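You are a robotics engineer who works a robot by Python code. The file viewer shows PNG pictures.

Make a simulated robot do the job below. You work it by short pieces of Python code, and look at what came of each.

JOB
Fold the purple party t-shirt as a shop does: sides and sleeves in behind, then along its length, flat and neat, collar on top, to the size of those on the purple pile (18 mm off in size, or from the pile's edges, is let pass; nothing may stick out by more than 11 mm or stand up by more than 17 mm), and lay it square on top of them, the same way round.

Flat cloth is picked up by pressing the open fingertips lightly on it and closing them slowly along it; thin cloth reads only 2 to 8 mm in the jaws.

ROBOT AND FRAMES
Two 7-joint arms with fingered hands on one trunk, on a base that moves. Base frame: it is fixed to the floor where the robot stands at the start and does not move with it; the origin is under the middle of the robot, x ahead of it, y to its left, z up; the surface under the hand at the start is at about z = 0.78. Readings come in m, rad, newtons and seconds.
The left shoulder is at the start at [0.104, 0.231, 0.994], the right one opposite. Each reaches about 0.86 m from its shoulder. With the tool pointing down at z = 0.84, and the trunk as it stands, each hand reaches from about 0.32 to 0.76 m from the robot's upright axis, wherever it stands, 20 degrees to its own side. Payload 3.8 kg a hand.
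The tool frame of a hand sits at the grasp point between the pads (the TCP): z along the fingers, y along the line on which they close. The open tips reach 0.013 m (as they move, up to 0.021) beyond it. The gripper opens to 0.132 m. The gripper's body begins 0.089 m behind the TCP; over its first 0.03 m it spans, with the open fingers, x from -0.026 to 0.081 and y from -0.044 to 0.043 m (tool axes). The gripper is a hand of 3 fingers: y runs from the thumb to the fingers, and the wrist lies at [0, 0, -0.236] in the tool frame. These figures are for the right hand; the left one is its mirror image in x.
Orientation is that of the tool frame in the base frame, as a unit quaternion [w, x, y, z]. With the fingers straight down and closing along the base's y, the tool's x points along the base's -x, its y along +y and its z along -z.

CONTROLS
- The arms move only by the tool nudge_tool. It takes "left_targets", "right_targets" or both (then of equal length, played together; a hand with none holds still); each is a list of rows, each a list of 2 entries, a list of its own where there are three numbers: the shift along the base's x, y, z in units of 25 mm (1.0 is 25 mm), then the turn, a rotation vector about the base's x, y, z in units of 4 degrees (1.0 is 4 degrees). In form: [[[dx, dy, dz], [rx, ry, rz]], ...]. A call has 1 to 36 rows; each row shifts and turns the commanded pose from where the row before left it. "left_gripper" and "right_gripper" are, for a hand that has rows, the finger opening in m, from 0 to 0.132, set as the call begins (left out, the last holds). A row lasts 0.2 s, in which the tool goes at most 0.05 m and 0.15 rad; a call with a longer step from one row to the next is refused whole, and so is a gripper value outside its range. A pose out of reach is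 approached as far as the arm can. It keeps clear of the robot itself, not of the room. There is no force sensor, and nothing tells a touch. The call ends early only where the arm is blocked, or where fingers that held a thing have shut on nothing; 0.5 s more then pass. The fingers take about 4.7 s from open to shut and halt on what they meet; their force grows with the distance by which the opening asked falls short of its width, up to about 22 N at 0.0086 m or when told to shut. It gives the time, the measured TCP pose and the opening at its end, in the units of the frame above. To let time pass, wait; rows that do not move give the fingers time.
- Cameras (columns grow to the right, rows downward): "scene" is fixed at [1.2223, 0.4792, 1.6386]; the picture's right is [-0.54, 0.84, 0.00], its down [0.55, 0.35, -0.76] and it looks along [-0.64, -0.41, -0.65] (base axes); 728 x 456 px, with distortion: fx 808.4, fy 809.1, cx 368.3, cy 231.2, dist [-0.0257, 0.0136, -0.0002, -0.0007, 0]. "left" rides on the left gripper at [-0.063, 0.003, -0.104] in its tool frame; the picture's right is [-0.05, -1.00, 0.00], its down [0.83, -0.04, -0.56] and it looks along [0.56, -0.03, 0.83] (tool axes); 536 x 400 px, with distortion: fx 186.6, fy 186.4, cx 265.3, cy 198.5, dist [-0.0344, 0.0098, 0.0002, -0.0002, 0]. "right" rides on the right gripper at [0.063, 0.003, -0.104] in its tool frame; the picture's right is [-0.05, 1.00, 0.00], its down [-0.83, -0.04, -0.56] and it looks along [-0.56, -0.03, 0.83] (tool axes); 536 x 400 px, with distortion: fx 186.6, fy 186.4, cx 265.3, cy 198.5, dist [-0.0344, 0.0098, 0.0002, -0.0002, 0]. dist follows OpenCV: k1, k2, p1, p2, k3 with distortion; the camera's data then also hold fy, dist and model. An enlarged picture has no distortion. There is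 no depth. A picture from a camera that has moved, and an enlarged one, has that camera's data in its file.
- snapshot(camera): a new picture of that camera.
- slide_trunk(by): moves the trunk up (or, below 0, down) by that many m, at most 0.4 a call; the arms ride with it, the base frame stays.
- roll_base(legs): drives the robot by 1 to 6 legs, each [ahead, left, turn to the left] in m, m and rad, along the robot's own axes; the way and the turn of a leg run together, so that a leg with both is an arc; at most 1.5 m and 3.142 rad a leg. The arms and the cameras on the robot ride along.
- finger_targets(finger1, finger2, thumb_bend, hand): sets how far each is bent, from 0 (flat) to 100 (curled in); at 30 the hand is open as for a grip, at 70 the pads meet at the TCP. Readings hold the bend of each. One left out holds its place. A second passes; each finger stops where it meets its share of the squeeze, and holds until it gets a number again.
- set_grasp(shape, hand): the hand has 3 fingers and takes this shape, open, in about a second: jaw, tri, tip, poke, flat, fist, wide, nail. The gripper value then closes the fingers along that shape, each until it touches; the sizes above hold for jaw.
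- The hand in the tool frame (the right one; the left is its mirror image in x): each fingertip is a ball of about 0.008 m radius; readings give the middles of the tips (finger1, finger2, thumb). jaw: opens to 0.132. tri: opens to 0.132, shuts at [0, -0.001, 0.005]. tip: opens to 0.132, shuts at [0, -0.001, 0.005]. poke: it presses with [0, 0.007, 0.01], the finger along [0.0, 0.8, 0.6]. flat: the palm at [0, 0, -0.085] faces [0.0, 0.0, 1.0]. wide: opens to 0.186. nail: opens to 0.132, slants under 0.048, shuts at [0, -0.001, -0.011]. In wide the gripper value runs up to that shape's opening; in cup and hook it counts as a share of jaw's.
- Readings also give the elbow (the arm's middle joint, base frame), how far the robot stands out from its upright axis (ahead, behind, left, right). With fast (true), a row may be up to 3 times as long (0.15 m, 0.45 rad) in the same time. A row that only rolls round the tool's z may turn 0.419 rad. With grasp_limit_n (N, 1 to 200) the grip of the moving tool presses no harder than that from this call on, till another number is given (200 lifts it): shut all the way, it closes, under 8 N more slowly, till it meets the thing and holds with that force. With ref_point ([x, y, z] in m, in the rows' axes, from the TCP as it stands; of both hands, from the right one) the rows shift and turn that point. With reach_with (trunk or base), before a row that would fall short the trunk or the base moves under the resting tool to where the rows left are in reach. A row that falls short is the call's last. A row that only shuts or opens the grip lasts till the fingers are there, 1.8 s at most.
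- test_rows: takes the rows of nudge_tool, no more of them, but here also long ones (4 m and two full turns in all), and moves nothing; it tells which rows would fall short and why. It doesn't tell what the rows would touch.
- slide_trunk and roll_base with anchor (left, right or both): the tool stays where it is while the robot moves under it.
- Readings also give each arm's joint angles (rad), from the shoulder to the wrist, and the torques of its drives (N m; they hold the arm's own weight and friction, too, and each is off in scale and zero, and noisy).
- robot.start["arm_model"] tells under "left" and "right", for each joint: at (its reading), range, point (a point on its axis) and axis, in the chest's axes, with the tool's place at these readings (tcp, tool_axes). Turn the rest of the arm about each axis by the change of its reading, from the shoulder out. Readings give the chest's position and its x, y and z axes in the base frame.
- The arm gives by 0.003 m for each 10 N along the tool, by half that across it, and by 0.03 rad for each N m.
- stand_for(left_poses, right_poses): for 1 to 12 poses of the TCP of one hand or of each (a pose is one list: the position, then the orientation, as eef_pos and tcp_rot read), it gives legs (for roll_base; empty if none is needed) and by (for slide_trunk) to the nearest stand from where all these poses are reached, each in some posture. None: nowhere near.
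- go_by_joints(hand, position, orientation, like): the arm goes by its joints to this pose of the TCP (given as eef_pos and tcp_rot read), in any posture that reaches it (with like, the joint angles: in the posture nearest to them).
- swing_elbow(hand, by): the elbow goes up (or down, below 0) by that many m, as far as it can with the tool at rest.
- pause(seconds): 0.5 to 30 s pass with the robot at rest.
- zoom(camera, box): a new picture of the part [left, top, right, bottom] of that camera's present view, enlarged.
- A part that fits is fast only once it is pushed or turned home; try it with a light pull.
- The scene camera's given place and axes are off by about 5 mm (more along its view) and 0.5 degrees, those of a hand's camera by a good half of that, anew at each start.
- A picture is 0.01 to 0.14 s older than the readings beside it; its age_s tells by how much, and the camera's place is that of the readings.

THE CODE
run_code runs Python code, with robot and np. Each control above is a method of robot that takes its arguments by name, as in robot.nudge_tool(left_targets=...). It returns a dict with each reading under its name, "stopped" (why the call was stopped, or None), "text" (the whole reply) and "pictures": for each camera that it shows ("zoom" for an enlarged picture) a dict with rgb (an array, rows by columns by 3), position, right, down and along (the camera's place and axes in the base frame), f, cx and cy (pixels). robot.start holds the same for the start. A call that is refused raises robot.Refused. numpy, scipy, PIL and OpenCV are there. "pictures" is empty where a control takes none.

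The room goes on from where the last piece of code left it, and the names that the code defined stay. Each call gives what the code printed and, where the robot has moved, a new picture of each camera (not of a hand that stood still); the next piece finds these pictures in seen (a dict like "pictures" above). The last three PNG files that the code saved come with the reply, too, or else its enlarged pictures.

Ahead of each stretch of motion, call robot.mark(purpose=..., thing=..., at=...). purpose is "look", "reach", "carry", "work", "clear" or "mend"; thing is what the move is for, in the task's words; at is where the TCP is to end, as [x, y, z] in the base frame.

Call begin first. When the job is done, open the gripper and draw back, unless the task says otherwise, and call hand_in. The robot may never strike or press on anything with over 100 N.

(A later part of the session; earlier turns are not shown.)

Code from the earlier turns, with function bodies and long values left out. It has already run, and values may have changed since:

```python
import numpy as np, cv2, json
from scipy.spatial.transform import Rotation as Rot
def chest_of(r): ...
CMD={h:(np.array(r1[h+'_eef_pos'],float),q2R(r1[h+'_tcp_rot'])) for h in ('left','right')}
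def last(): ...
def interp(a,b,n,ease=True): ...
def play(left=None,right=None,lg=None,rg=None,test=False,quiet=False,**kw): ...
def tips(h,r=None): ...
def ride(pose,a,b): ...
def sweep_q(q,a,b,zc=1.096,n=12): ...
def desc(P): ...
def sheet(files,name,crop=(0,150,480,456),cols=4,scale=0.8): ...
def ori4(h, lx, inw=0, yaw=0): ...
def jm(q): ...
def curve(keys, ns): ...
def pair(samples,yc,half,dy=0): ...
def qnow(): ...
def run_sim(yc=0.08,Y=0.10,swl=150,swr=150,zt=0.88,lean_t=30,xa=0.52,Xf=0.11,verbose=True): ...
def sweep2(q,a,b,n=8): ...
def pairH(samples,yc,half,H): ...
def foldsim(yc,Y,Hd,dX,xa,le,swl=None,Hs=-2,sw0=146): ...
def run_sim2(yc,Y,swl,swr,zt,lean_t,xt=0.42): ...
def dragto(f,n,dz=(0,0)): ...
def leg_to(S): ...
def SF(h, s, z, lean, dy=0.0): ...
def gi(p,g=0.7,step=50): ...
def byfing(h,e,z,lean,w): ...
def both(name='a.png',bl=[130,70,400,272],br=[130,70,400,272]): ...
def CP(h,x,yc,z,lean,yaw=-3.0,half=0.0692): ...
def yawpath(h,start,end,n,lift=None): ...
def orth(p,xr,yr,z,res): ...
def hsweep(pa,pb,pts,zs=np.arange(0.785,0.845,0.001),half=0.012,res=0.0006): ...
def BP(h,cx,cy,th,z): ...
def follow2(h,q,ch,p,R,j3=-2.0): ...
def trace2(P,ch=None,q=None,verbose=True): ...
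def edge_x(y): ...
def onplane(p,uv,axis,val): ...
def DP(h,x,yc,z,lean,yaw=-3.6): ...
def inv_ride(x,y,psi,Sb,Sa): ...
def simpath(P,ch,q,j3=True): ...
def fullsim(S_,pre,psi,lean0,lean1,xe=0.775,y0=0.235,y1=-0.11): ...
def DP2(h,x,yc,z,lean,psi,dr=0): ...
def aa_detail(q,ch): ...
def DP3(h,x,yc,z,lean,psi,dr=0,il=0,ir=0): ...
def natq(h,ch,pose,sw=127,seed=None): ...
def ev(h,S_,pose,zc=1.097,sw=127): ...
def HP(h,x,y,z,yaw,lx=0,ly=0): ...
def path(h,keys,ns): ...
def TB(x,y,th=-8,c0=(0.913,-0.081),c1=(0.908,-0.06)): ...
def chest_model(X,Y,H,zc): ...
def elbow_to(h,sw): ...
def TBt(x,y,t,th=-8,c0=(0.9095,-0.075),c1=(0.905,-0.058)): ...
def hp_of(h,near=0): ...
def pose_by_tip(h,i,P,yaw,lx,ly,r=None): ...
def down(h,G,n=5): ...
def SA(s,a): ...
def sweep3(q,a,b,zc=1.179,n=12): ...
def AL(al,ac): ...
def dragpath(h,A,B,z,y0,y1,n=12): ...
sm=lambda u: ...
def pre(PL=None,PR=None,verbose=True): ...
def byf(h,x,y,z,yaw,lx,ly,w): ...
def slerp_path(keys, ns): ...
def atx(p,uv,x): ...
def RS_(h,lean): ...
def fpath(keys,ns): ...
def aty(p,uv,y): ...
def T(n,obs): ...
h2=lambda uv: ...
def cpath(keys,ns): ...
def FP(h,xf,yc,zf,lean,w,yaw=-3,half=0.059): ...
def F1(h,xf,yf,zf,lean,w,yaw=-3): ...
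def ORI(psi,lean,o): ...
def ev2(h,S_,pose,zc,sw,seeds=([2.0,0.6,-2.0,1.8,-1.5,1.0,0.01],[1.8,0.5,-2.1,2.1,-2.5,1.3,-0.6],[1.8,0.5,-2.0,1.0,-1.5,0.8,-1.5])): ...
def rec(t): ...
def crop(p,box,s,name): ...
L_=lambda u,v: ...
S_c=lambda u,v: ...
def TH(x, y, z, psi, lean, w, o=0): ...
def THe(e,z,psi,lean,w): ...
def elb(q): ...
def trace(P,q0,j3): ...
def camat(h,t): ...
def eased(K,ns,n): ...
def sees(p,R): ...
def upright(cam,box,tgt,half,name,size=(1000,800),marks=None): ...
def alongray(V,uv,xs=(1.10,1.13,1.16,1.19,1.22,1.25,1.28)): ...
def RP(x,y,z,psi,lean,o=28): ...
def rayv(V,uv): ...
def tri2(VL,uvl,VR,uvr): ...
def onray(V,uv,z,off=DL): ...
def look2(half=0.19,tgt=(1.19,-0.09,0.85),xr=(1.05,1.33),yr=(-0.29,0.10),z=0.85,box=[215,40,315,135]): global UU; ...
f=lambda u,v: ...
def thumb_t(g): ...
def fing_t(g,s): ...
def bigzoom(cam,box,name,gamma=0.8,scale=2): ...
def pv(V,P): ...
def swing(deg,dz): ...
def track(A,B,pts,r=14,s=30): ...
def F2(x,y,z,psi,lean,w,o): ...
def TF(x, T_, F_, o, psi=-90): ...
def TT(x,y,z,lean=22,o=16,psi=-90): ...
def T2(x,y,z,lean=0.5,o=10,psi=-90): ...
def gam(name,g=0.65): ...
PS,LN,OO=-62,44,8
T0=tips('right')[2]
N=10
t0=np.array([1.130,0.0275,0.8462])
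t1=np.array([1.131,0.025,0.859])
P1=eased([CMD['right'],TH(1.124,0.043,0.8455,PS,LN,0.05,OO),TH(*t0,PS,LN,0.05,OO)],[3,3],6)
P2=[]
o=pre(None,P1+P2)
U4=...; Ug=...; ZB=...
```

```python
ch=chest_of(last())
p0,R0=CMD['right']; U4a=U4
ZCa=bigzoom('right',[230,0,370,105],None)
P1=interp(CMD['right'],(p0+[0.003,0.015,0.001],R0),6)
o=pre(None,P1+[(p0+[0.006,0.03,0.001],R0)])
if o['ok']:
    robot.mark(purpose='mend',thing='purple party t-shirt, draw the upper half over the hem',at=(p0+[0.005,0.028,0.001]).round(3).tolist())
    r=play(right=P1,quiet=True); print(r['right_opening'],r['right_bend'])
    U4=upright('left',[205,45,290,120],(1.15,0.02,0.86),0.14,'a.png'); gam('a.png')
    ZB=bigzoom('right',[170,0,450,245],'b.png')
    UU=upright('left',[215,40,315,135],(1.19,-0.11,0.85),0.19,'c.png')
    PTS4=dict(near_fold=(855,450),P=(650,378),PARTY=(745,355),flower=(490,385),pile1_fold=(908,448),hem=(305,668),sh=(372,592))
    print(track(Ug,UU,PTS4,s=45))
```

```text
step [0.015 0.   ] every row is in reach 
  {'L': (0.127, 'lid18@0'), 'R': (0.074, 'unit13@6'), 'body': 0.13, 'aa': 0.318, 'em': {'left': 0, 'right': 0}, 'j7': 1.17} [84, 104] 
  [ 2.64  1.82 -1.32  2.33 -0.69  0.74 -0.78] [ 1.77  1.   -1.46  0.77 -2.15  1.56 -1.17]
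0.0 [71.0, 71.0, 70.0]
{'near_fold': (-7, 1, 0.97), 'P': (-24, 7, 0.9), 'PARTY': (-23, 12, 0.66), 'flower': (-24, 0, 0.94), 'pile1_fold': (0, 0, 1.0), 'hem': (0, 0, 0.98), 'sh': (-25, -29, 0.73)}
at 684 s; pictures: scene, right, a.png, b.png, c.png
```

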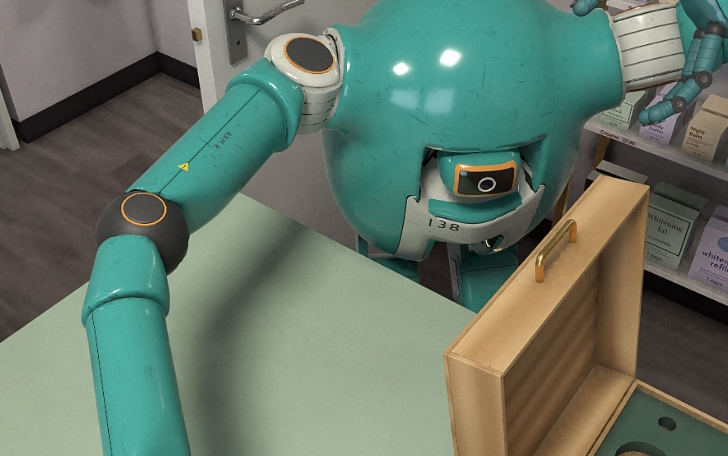

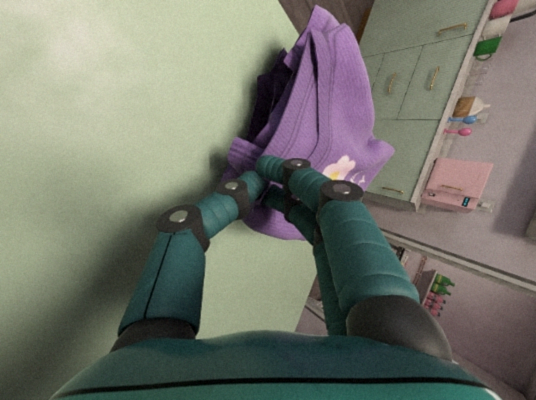

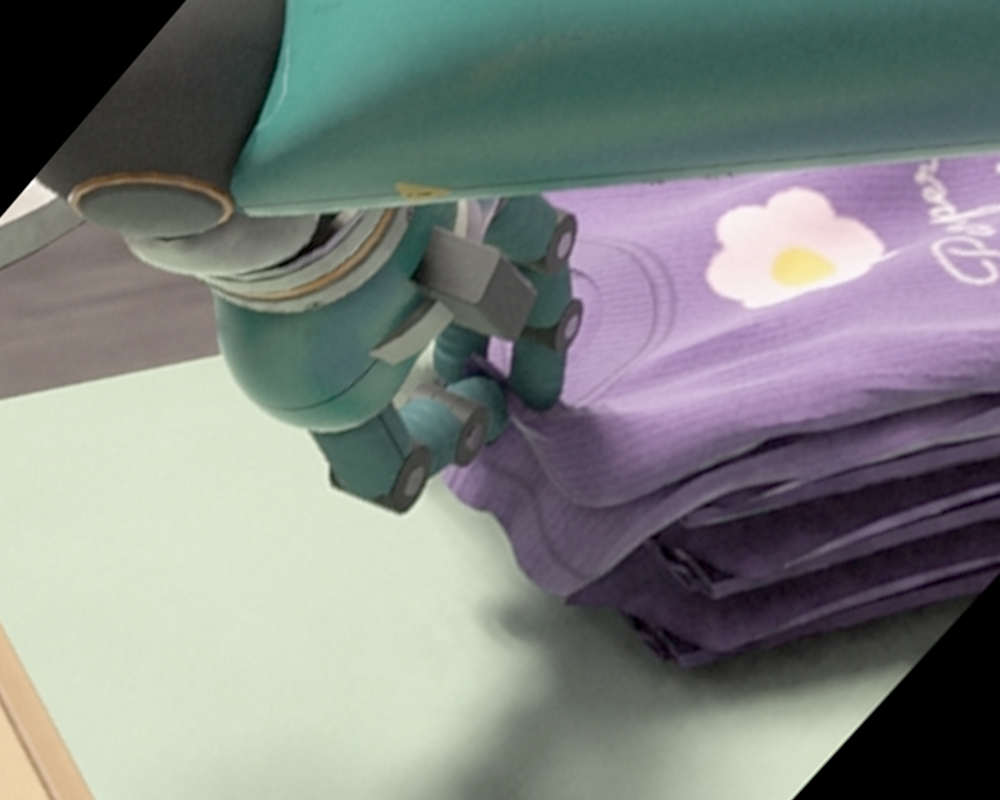

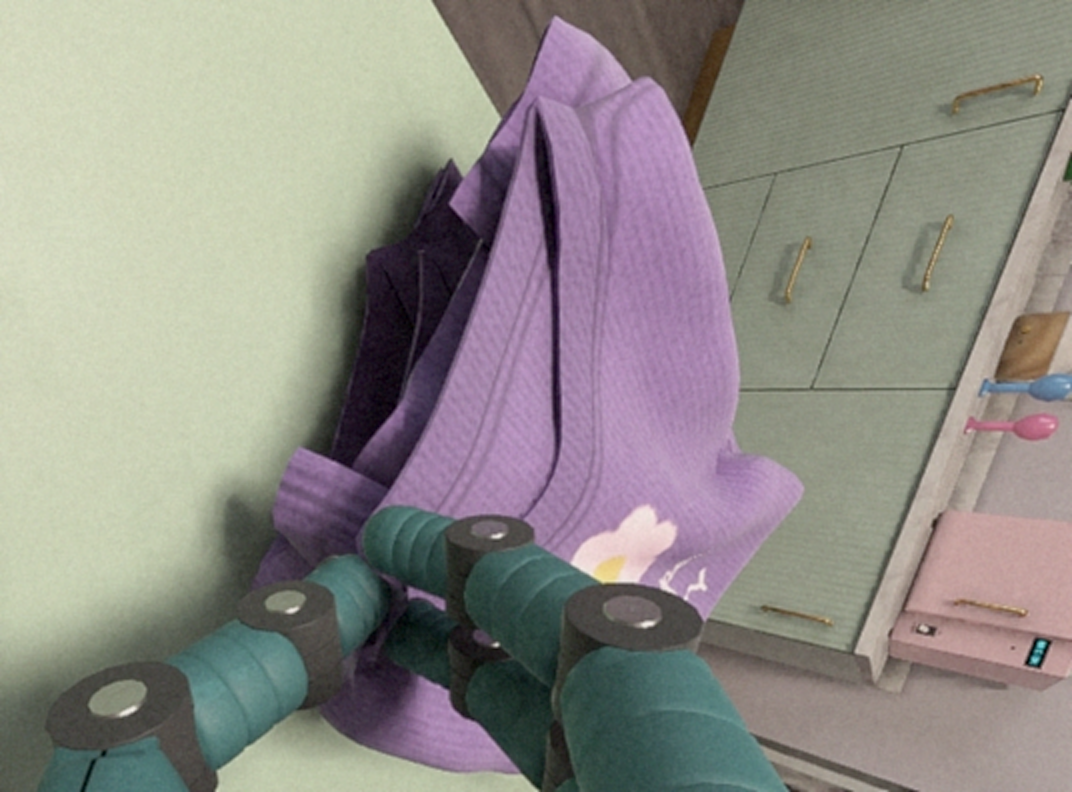

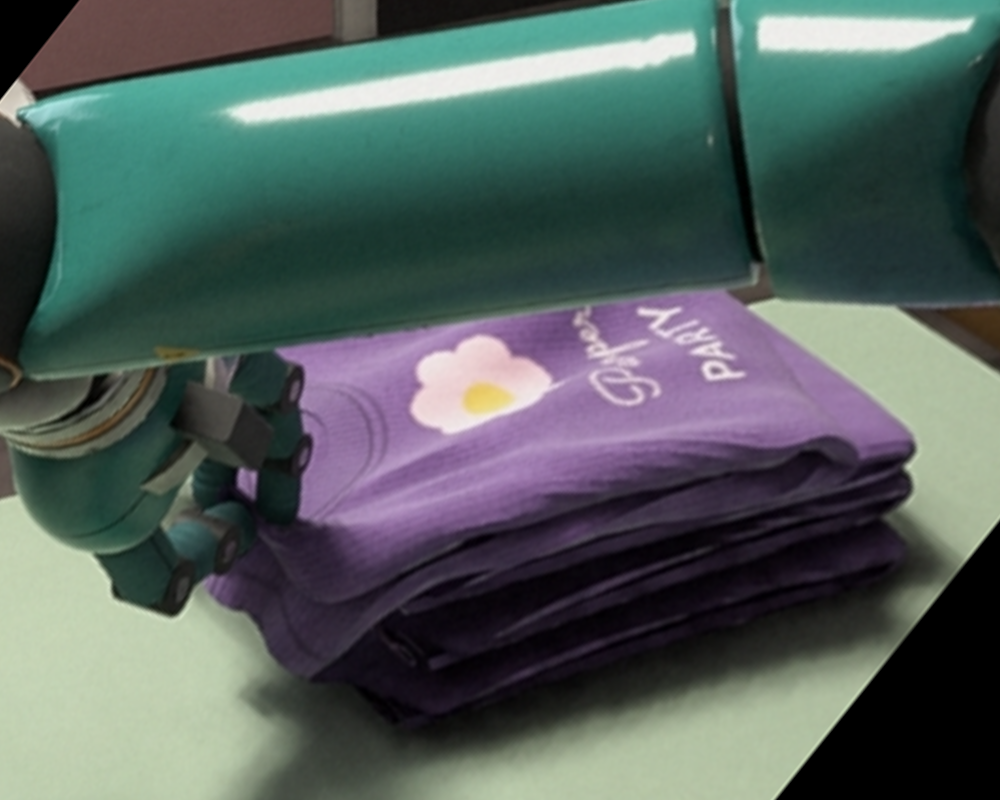

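```python
ZC=bigzoom('right',[255,0,395,105],'b.png')
print('far hem old',pv(ZB,(1.285,0.02,0.847)),'far tip old',pv(ZB,(1.245,0.022,0.857)),'far sh old',pv(ZB,(1.288,-0.008,0.862)),'flap old',pv(ZB,(1.235,0.031,0.841)),'far fold old',pv(ZB,(1.251,-0.209,0.875)))
for n,uv in dict(hem=(556,17),tip=(540,98),sh=(650,80),flap=(449,205),fold=(802,490)).items():
    print(n,[onray(ZB,uv,z,0).tolist() for z in (0.845,0.855,0.865,0.88)])
```

```text
far hem old [556.9 -13.7] far tip old [535.3 143.8] far sh old [663.8  51.7] flap old [445.5 178.7] far fold old [795.8 473.4]
hem [[1.283, 0.015, 0.845], [1.27, 0.025, 0.855], [1.257, 0.036, 0.865], [1.238, 0.051, 0.88]]
tip [[1.266, 0.012, 0.845], [1.255, 0.023, 0.855], [1.244, 0.033, 0.865], [1.226, 0.049, 0.88]]
sh [[1.305, -0.03, 0.845], [1.29, -0.016, 0.855], [1.275, -0.002, 0.865], [1.253, 0.02, 0.88]]
flap [[1.228, 0.031, 0.845], [1.22, 0.04, 0.855], [1.212, 0.048, 0.865], [1.2, 0.061, 0.88]]
fold [[1.291, -0.366, 0.845], [1.277, -0.322, 0.855], [1.264, -0.277, 0.865], [1.243, -0.209, 0.88]]
at 687 s; pictures: b.png
```

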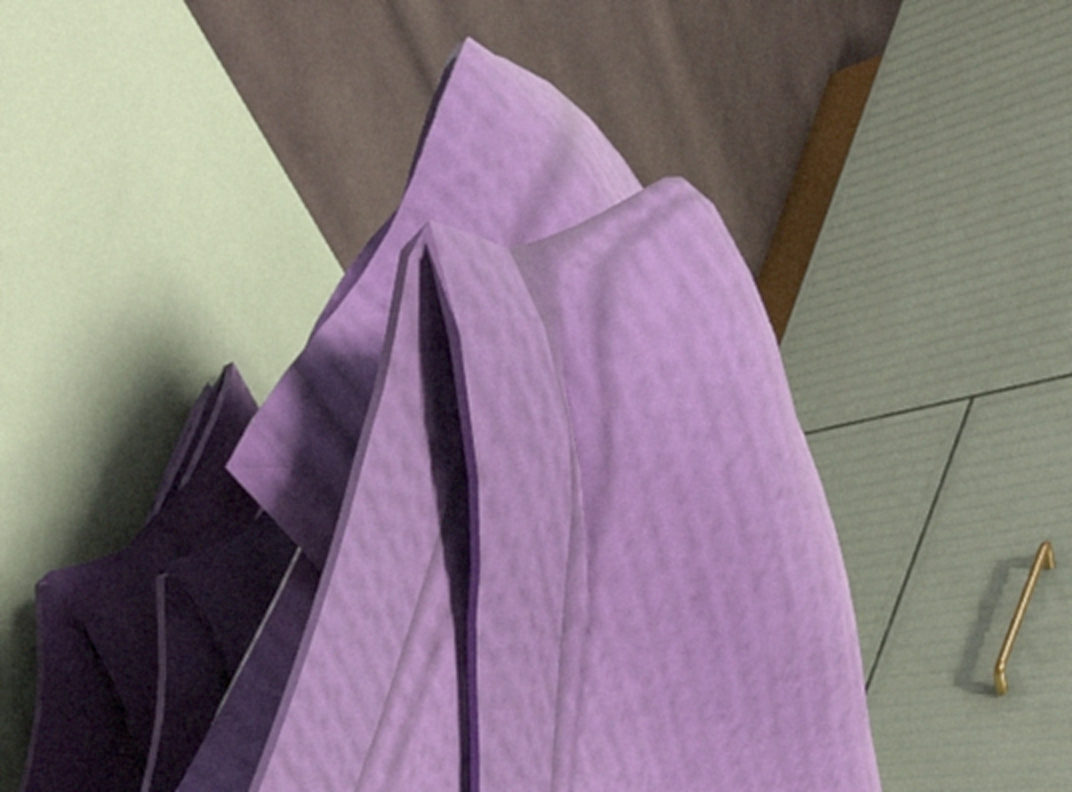

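```python
p0,R0=CMD['right']
P1=interp(CMD['right'],(p0+[0.0,0.016,0.0],R0),6)
o=pre(None,P1)
if o['ok']:
    r=play(right=P1,quiet=True); print(r['right_opening'],r['right_bend'])
    U4=upright('left',[205,45,290,120],(1.15,0.02,0.86),0.14,'a.png'); gam('a.png')
    ZB=bigzoom('right',[170,0,450,245],'b.png')
    UU=upright('left',[215,40,315,135],(1.19,-0.11,0.85),0.19,'c.png')
    print(track(Ug,UU,PTS4,s=60))
    print('far hem old',pv(ZB,(1.285,0.02,0.847)),'far tip old',pv(ZB,(1.245,0.022,0.857)),'far sh old',pv(ZB,(1.288,-0.008,0.862)),'flap old',pv(ZB,(1.235,0.031,0.841)),'far fold old',pv(ZB,(1.251,-0.209,0.875)))
```

```text
step [0.003 0.   ] every row is in reach 
  {'L': (0.127, 'lid18@0'), 'R': (0.073, 'unit13@5'), 'body': 0.13, 'aa': 0.318, 'em': {'left': 0, 'right': 0}, 'j7': 1.16} [84, 104] 
  [ 2.64  1.82 -1.32  2.33 -0.69  0.74 -0.78] [ 1.77  1.01 -1.46  0.79 -2.15  1.57 -1.16]
0.0 [71.0, 71.0, 70.0]
{'near_fold': (7, -51, 0.94), 'P': (-60, 11, 0.84), 'PARTY': (-60, 11, 0.78), 'flower': (-58, -2, 0.9), 'pile1_fold': (0, 0, 1.0), 'hem': (3, -1, 0.85), 'sh': (-49, -13, 0.66)}
far hem old [586.2  45.2] far tip old [567.2 192. ] far sh old [683.5 102.1] flap old [483.2 222.6] far fold old [801.1 483.8]
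at 689 s; pictures: scene, right, a.png, b.png, c.png
```

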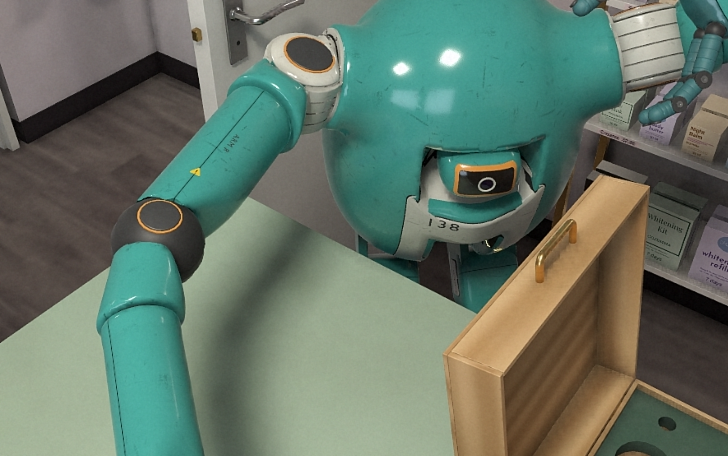

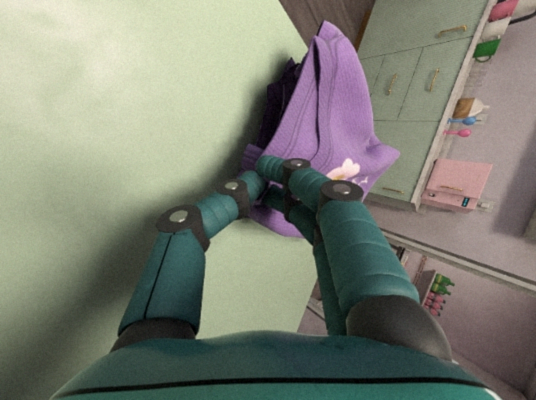

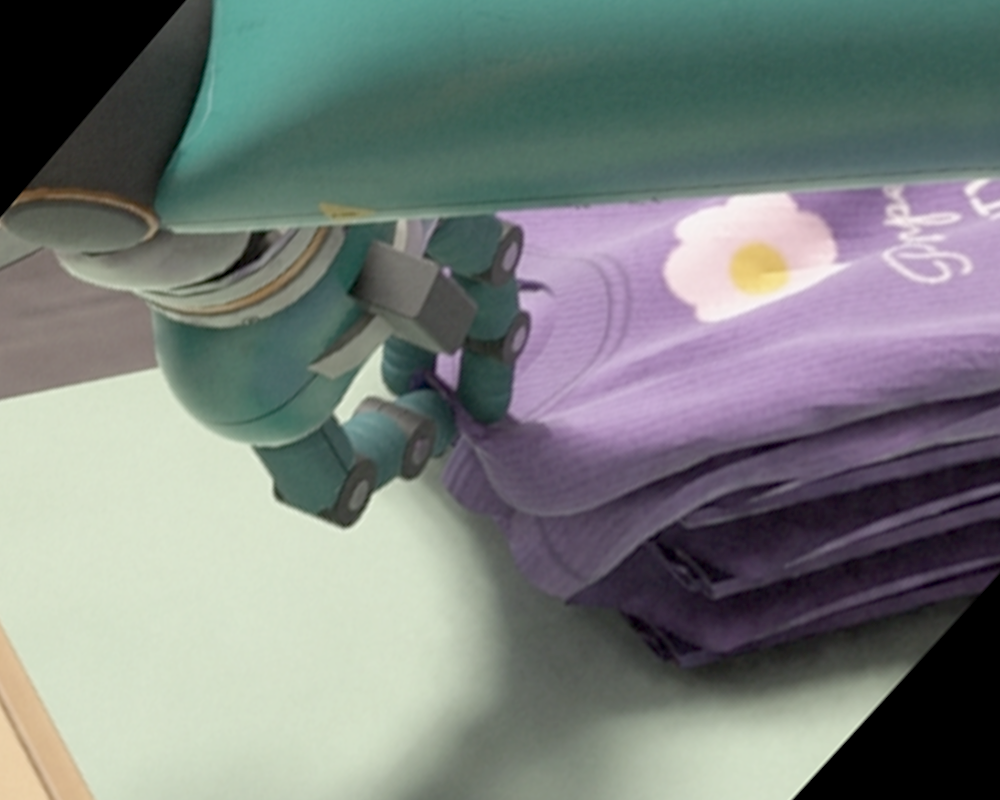

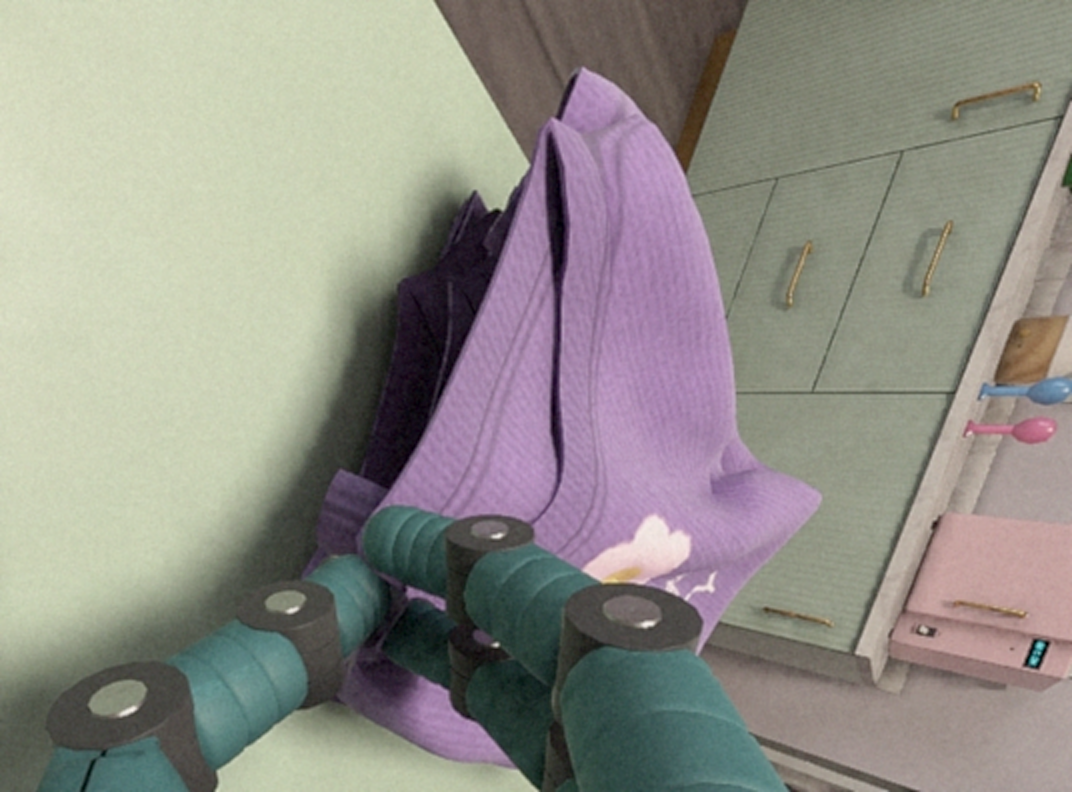

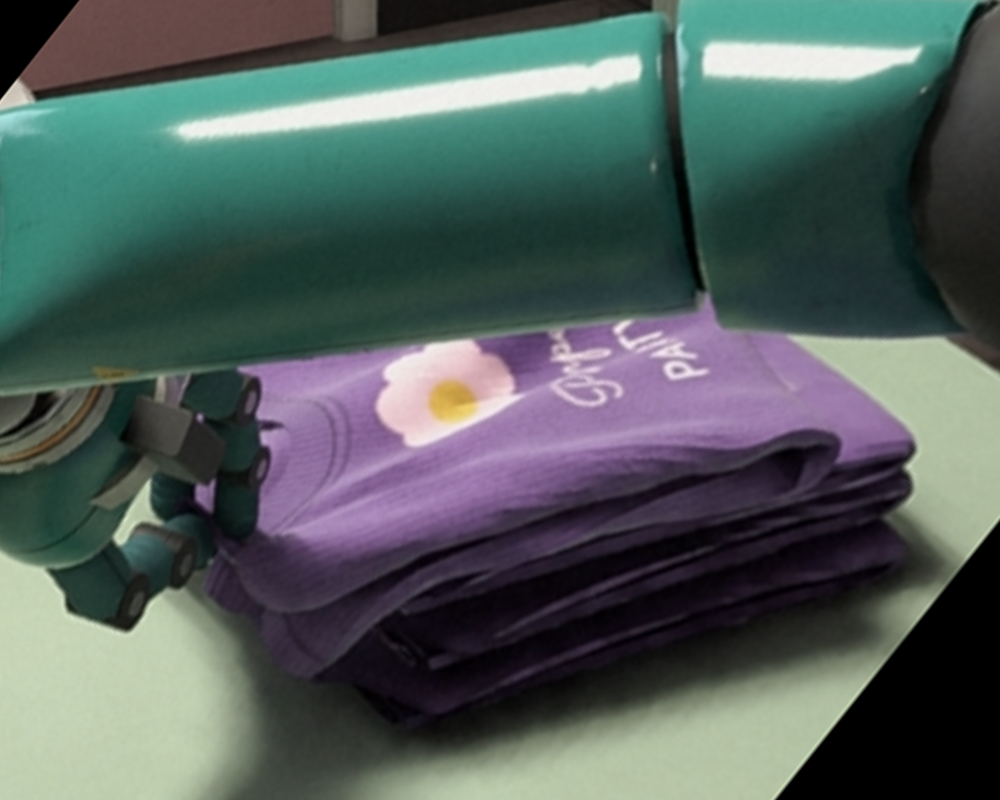

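```python
ch=chest_of(last())
p0,R0=CMD['right']
P0=interp(CMD['right'],(p0+[0.001,-0.002,-0.012],R0),4)
T0=P0[-1][0]+R0.apply(thumb_t(0.0))
P1=[]; N=9
for i in range(1,N+1):
    g=min(0.045,0.002+0.028*0.2*i); u=max(0,(i-1.5)/(N-1.5)); u=u*u*(3-2*u)
    P1.append(TH(*(T0+np.array([-0.016,0.03,-0.002])*u+np.array([0,0.002,-0.002])*min(1,i/2)),PS,LN,g,OO))
TOP=RP(1.125,-0.085,0.975,-90,0,28)
K=[P1[-1],(P1[-1][0]+[-0.003,-0.003,0.055],interp(P1[-1],TOP,10,False)[1][1]),TOP]
P2=eased(K,[4,10],15)
o=pre(None,P0+P1+P2); print(P1[-1][0])
if o['ok'] and o['clr']>0.05:
    robot.mark(purpose='clear',thing='purple party t-shirt',at=P1[-1][0].round(3).tolist())
    r=play(right=P0,quiet=True); r=play(right=P1,rg=0.045,quiet=True)
    ZS=bigzoom('right',[170,0,450,245],None)
    robot.mark(purpose='reach',thing='purple party t-shirt, fold end',at=TOP[0].tolist())
    r=play(right=P2,rg=0.11,quiet=True)
    look2(tgt=(1.19,-0.11,0.85),z=0.858)
    ZA=bigzoom('right',[140,25,410,240],'b.png')
```

```text
step [0.025 0.105] every row is in reach 
  {'L': (0.127, 'lid18@0'), 'R': (0.059, 'unit13@12'), 'body': 0.13, 'aa': 0.317, 'em': {'left': 0, 'right': 0}, 'j7': 1.16} [84, 100] 
  [ 2.64  1.82 -1.32  2.33 -0.69  0.74 -0.78] [ 1.6   1.8  -1.16  1.37 -1.66  1.23 -0.79]
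[1.12863807 0.06698409 0.86871341]
at 696 s; pictures: scene, right, a.png, c.png, b.png
```

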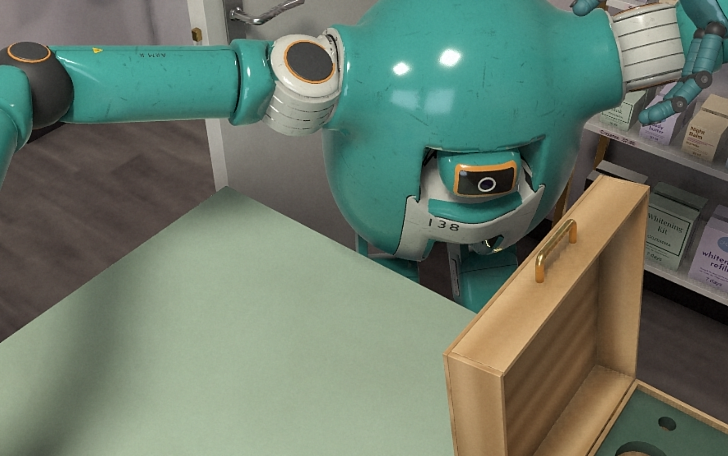

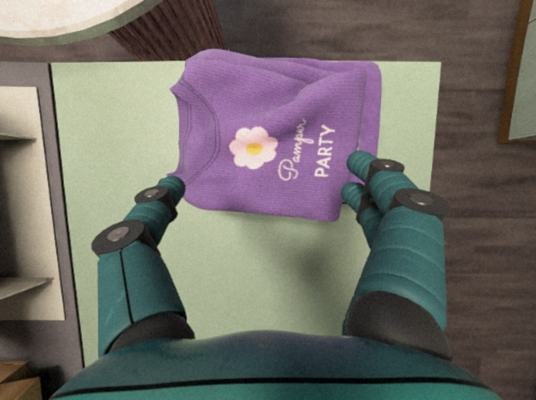

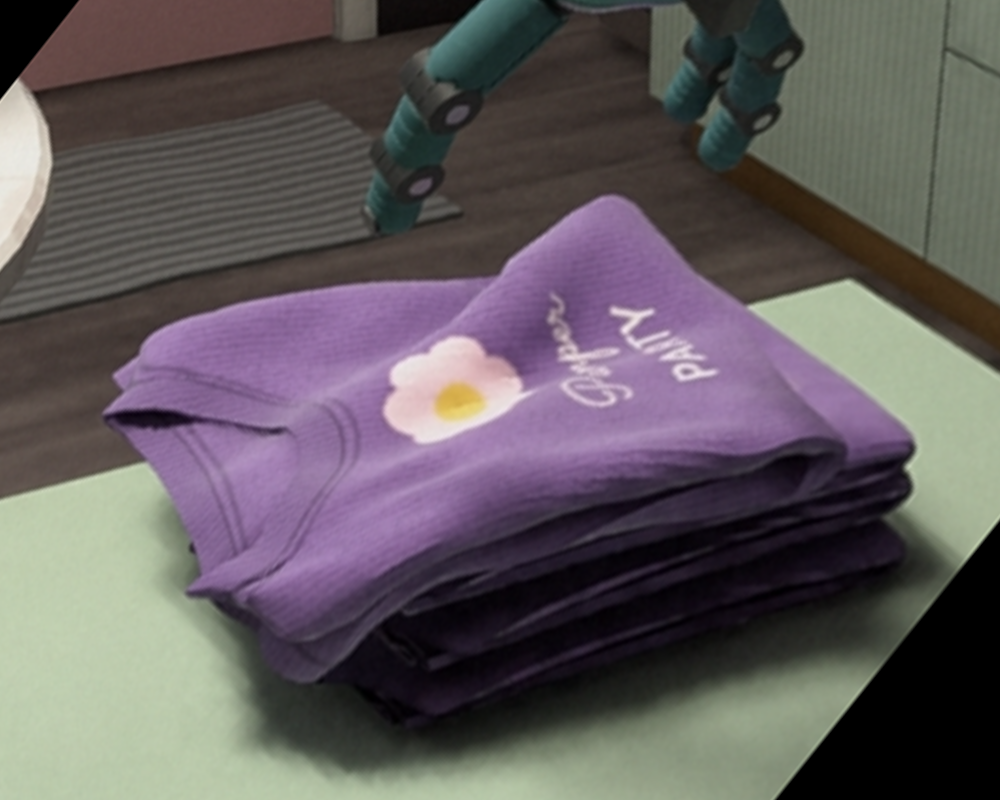

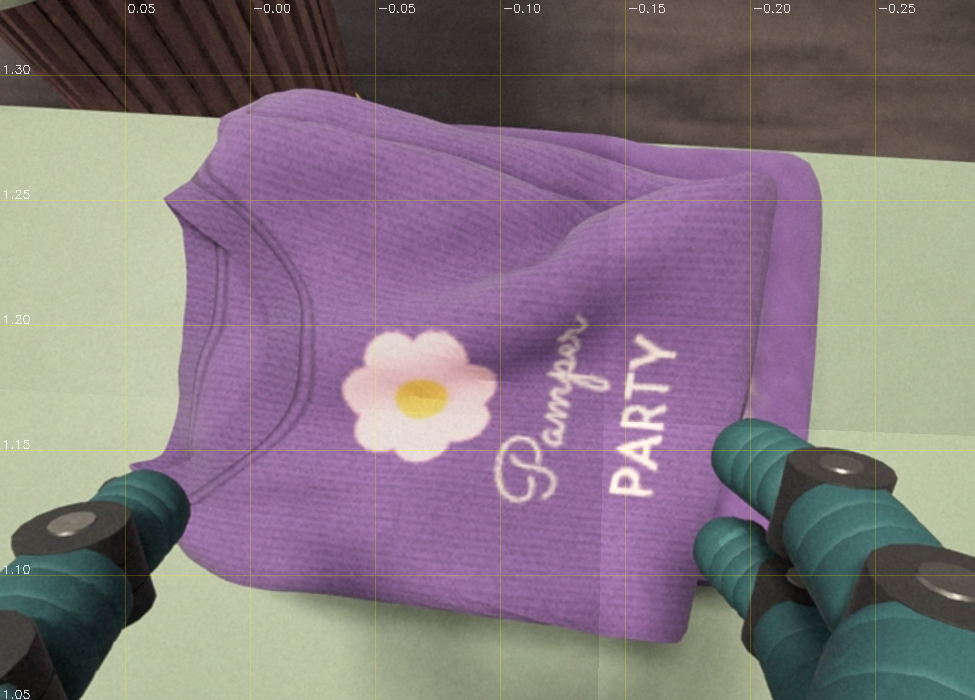

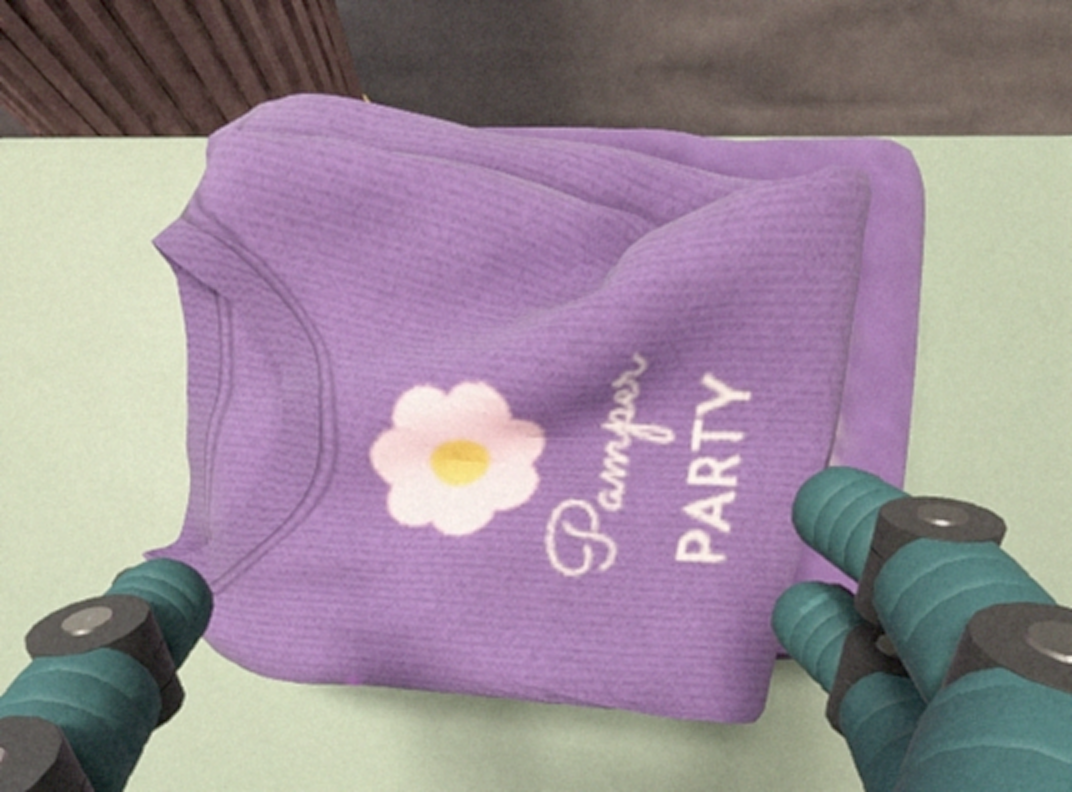

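```python
for n,a,b in [('near collar tip',(188,592),(146,553)),('far collar tip',(104,417),(153,242)),('far shoulder',(150,337),(238,128)),('far hem corner',(113,376),(210,140)),
  ('flower c',(460,402),(460,462)),('PARTY P',(682,378),(680,558)),('Y',(610,311),(706,376)),('r',(550,297),(632,355)),
  ('near fold',(843,447),(762,715)),('far fold top',(610,197),(835,170)),('ridge kink',(508,262),(640,238)),('pile near fold',(913,445),(880,665))]:
    print(n,tri2(UU,a,ZA,b))
U5=upright('left',[250,78,300,128],(1.11,-0.18,0.85),0.08,'a.png'); gam('a.png')
ZC=bigzoom('right',[270,45,400,230],'b.png',0.7)
```

```text
near collar tip (array([1.146, 0.06 , 0.838]), 0.0015)
far collar tip (array([1.255, 0.039, 0.85 ]), 0.0008)
far shoulder (array([1.286, 0.002, 0.86 ]), 0.0019)
far hem corner (array([1.291, 0.017, 0.845]), 0.0011)
flower c (array([ 1.171, -0.067,  0.863]), 0.0018)
PARTY P (array([ 1.134, -0.141,  0.869]), 0.0014)
Y (array([ 1.193, -0.151,  0.869]), 0.0014)
r (array([ 1.198, -0.125,  0.88 ]), 0.0011)
near fold (array([ 1.076, -0.172,  0.857]), 0.002)
far fold top (array([ 1.242, -0.183,  0.891]), 0.0001)
ridge kink (array([ 1.232, -0.129,  0.88 ]), 0.0009)
pile near fold (array([ 1.091, -0.222,  0.837]), 0.0042)
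at 696 s; pictures: a.png, b.png
```

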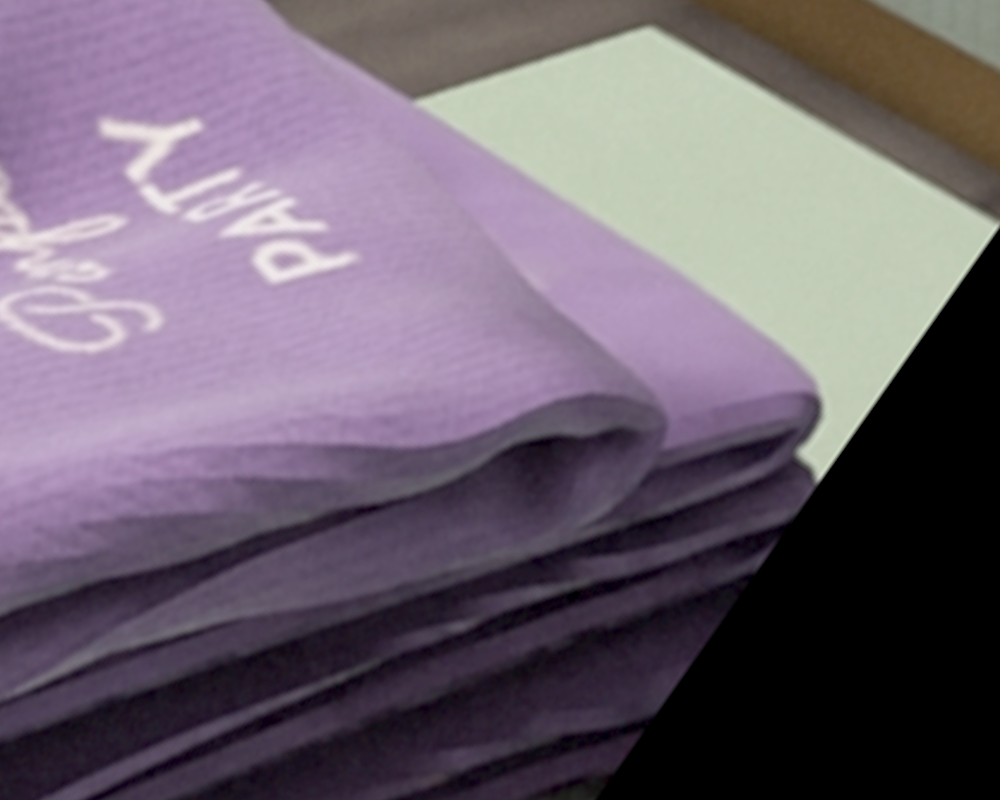

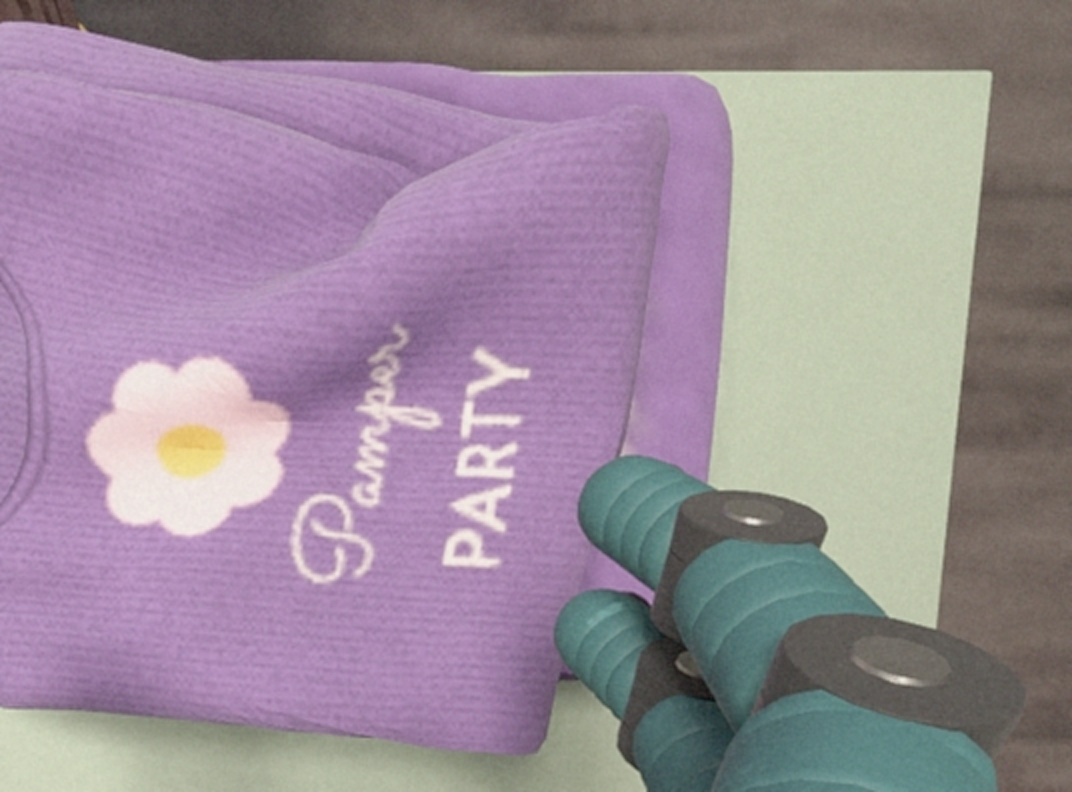

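```python
ch=chest_of(last())
OO=12; PSI=-100
def TF2(x,T_,F_,o,psi):
    # as TF, in a frame turned by psi+90 about the thumb's start
    (p,R),g=TF(x,T_,F_,o); Rz=Rot.from_euler('z',psi+90,degrees=True); c=np.array([x,-0.181,0]); return (c+Rz.apply(p-c),Rz*R),g
X=1.113; ZF=0.8552+0.012*np.sin(np.radians(OO)); D=0.042
A,gA=TF2(X,(-0.188+D,0.866),(-0.255+D,ZF),OO,PSI)
A0,_=TF2(X+0.003,(-0.185+D,0.896),(-0.254+D,0.885),OO,PSI)
P1=eased([CMD['right'],A0,A],[7,4],13)
KT=np.array([[-0.188,0.866,-0.255,ZF],[-0.188,0.863,-0.232,ZF],[-0.188,0.863,-0.225,ZF+0.0005],[-0.189,0.865,-0.217,ZF+0.005],[-0.191,0.871,-0.212,ZF+0.008]])+[D,0,D,0]
gs=np.array([np.hypot(k[2]-k[0],k[3]-k[1])-0.017 for k in KT]); print(gs)
P2=[]
for i in range(1,11):
    g=max(gs[-1],gA-0.028*(0.2*i+0.1)); k=[np.interp(-g,-gs,KT[:,j]) for j in range(4)]; P2.append(TF2(X,k[:2],k[2:],OO,PSI)[0])
o=pre(None,P1+P2); print(P2[-1][0])
if o['ok']:
    robot.mark(purpose='reach',thing='purple party t-shirt, near fold corner',at=P2[-1][0].round(3).tolist())
    Uh=UU
    r=play(right=P1,rg=gA,quiet=True); print(tips('right').round(4),r['right_opening'])
    U5=upright('left',[250,78,300,128],(1.11,-0.18,0.85),0.08,'a.png'); gam('a.png')
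    ZB=bigzoom('right',[170,90,390,270],'b.png')
```

```text
[0.05051277 0.02731866 0.0203107  0.01109472 0.00465972]
step [0.023 0.109] every row is in reach 
  {'L': (0.127, 'lid18@0'), 'R': (0.087, 'pile16@15'), 'body': 0.13, 'aa': 0.319, 'em': {'left': 0, 'right': 0}, 'j7': 1.12} [84, 117] 
  [ 2.64  1.82 -1.32  2.33 -0.69  0.74 -0.78] [ 1.34  1.8  -1.29  1.06 -1.03  1.05 -1.12]
[ 1.11566384 -0.16110337  0.87201842]
[[ 1.1184 -0.2132  0.8587]
 [ 1.0962 -0.2079  0.8548]
 [ 1.1191 -0.1444  0.8665]] 0.0504
at 700 s; pictures: scene, right, a.png, b.png
```

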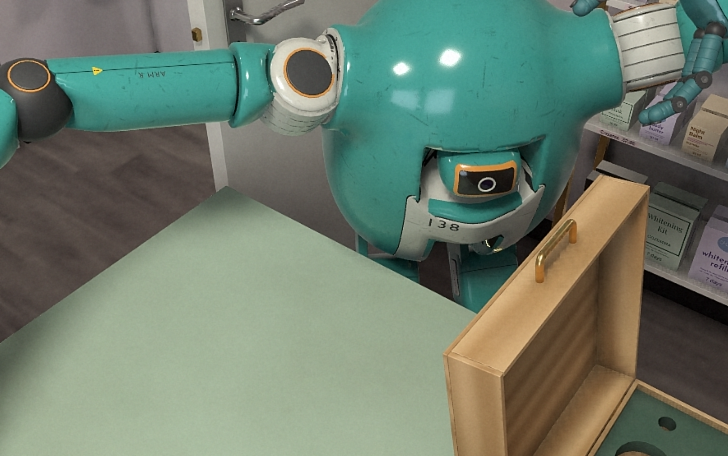

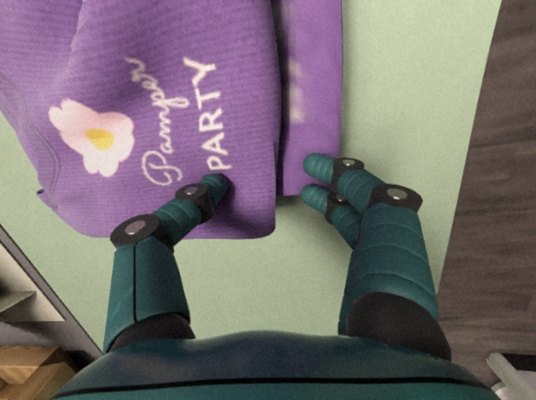

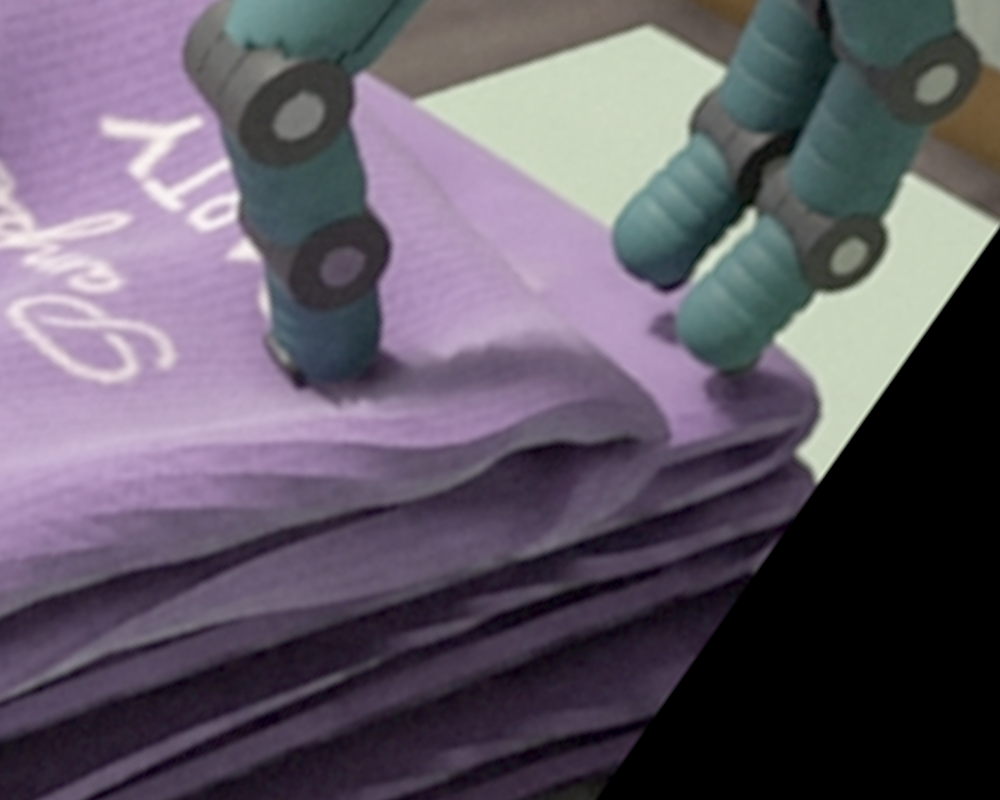

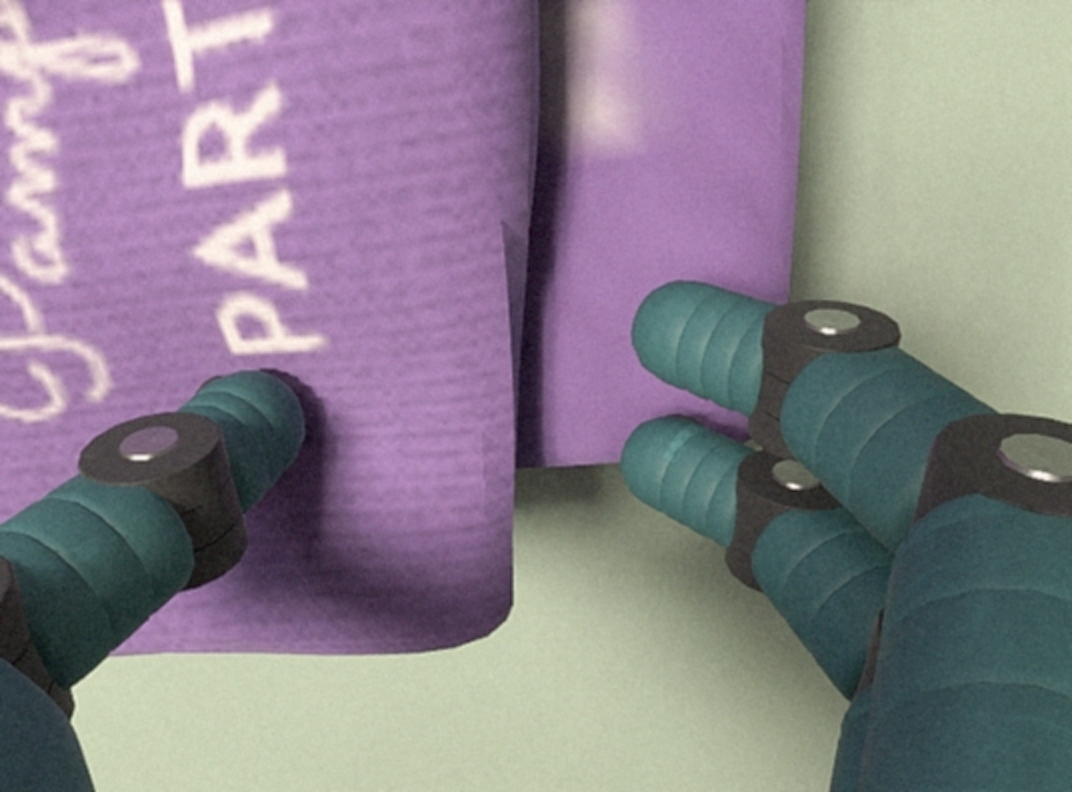

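```python
r=play(right=P2+[P2[-1]],rg=0.0,grasp_limit_n=8,quiet=True); print(tips('right').round(4),r['right_opening'],r['right_bend'])
U5=upright('left',[250,78,300,128],(1.11,-0.18,0.85),0.08,'a.png'); gam('a.png')
Ui=upright('left',[215,40,315,135],(1.19,-0.11,0.85),0.19,'c.png')
PTS5=dict(near_tip=(195,588),near_sh=(280,632),near_hem=(305,672),far_tip=(110,417),far_hem=(120,376),far_fold=(610,203),pile1_fold=(908,448),pile2_sh=(420,662))
print(track(Uh,Ui,PTS5,s=30))
```

```text
[[ 1.1273 -0.1664  0.8684]
 [ 1.1034 -0.163   0.863 ]
 [ 1.1189 -0.1443  0.8715]] 0.0 [71.0, 70.0, 68.0]
{'near_tip': (5, 2, 0.91), 'near_sh': (5, -1, 0.97), 'near_hem': (1, 0, 0.98), 'far_tip': (1, 1, 0.99), 'far_hem': (0, -1, 0.99), 'far_fold': (-6, -10, 0.99), 'pile1_fold': (0, -1, 0.94), 'pile2_sh': (0, 0, 0.96)}
at 702 s; pictures: scene, right, a.png, c.png
```

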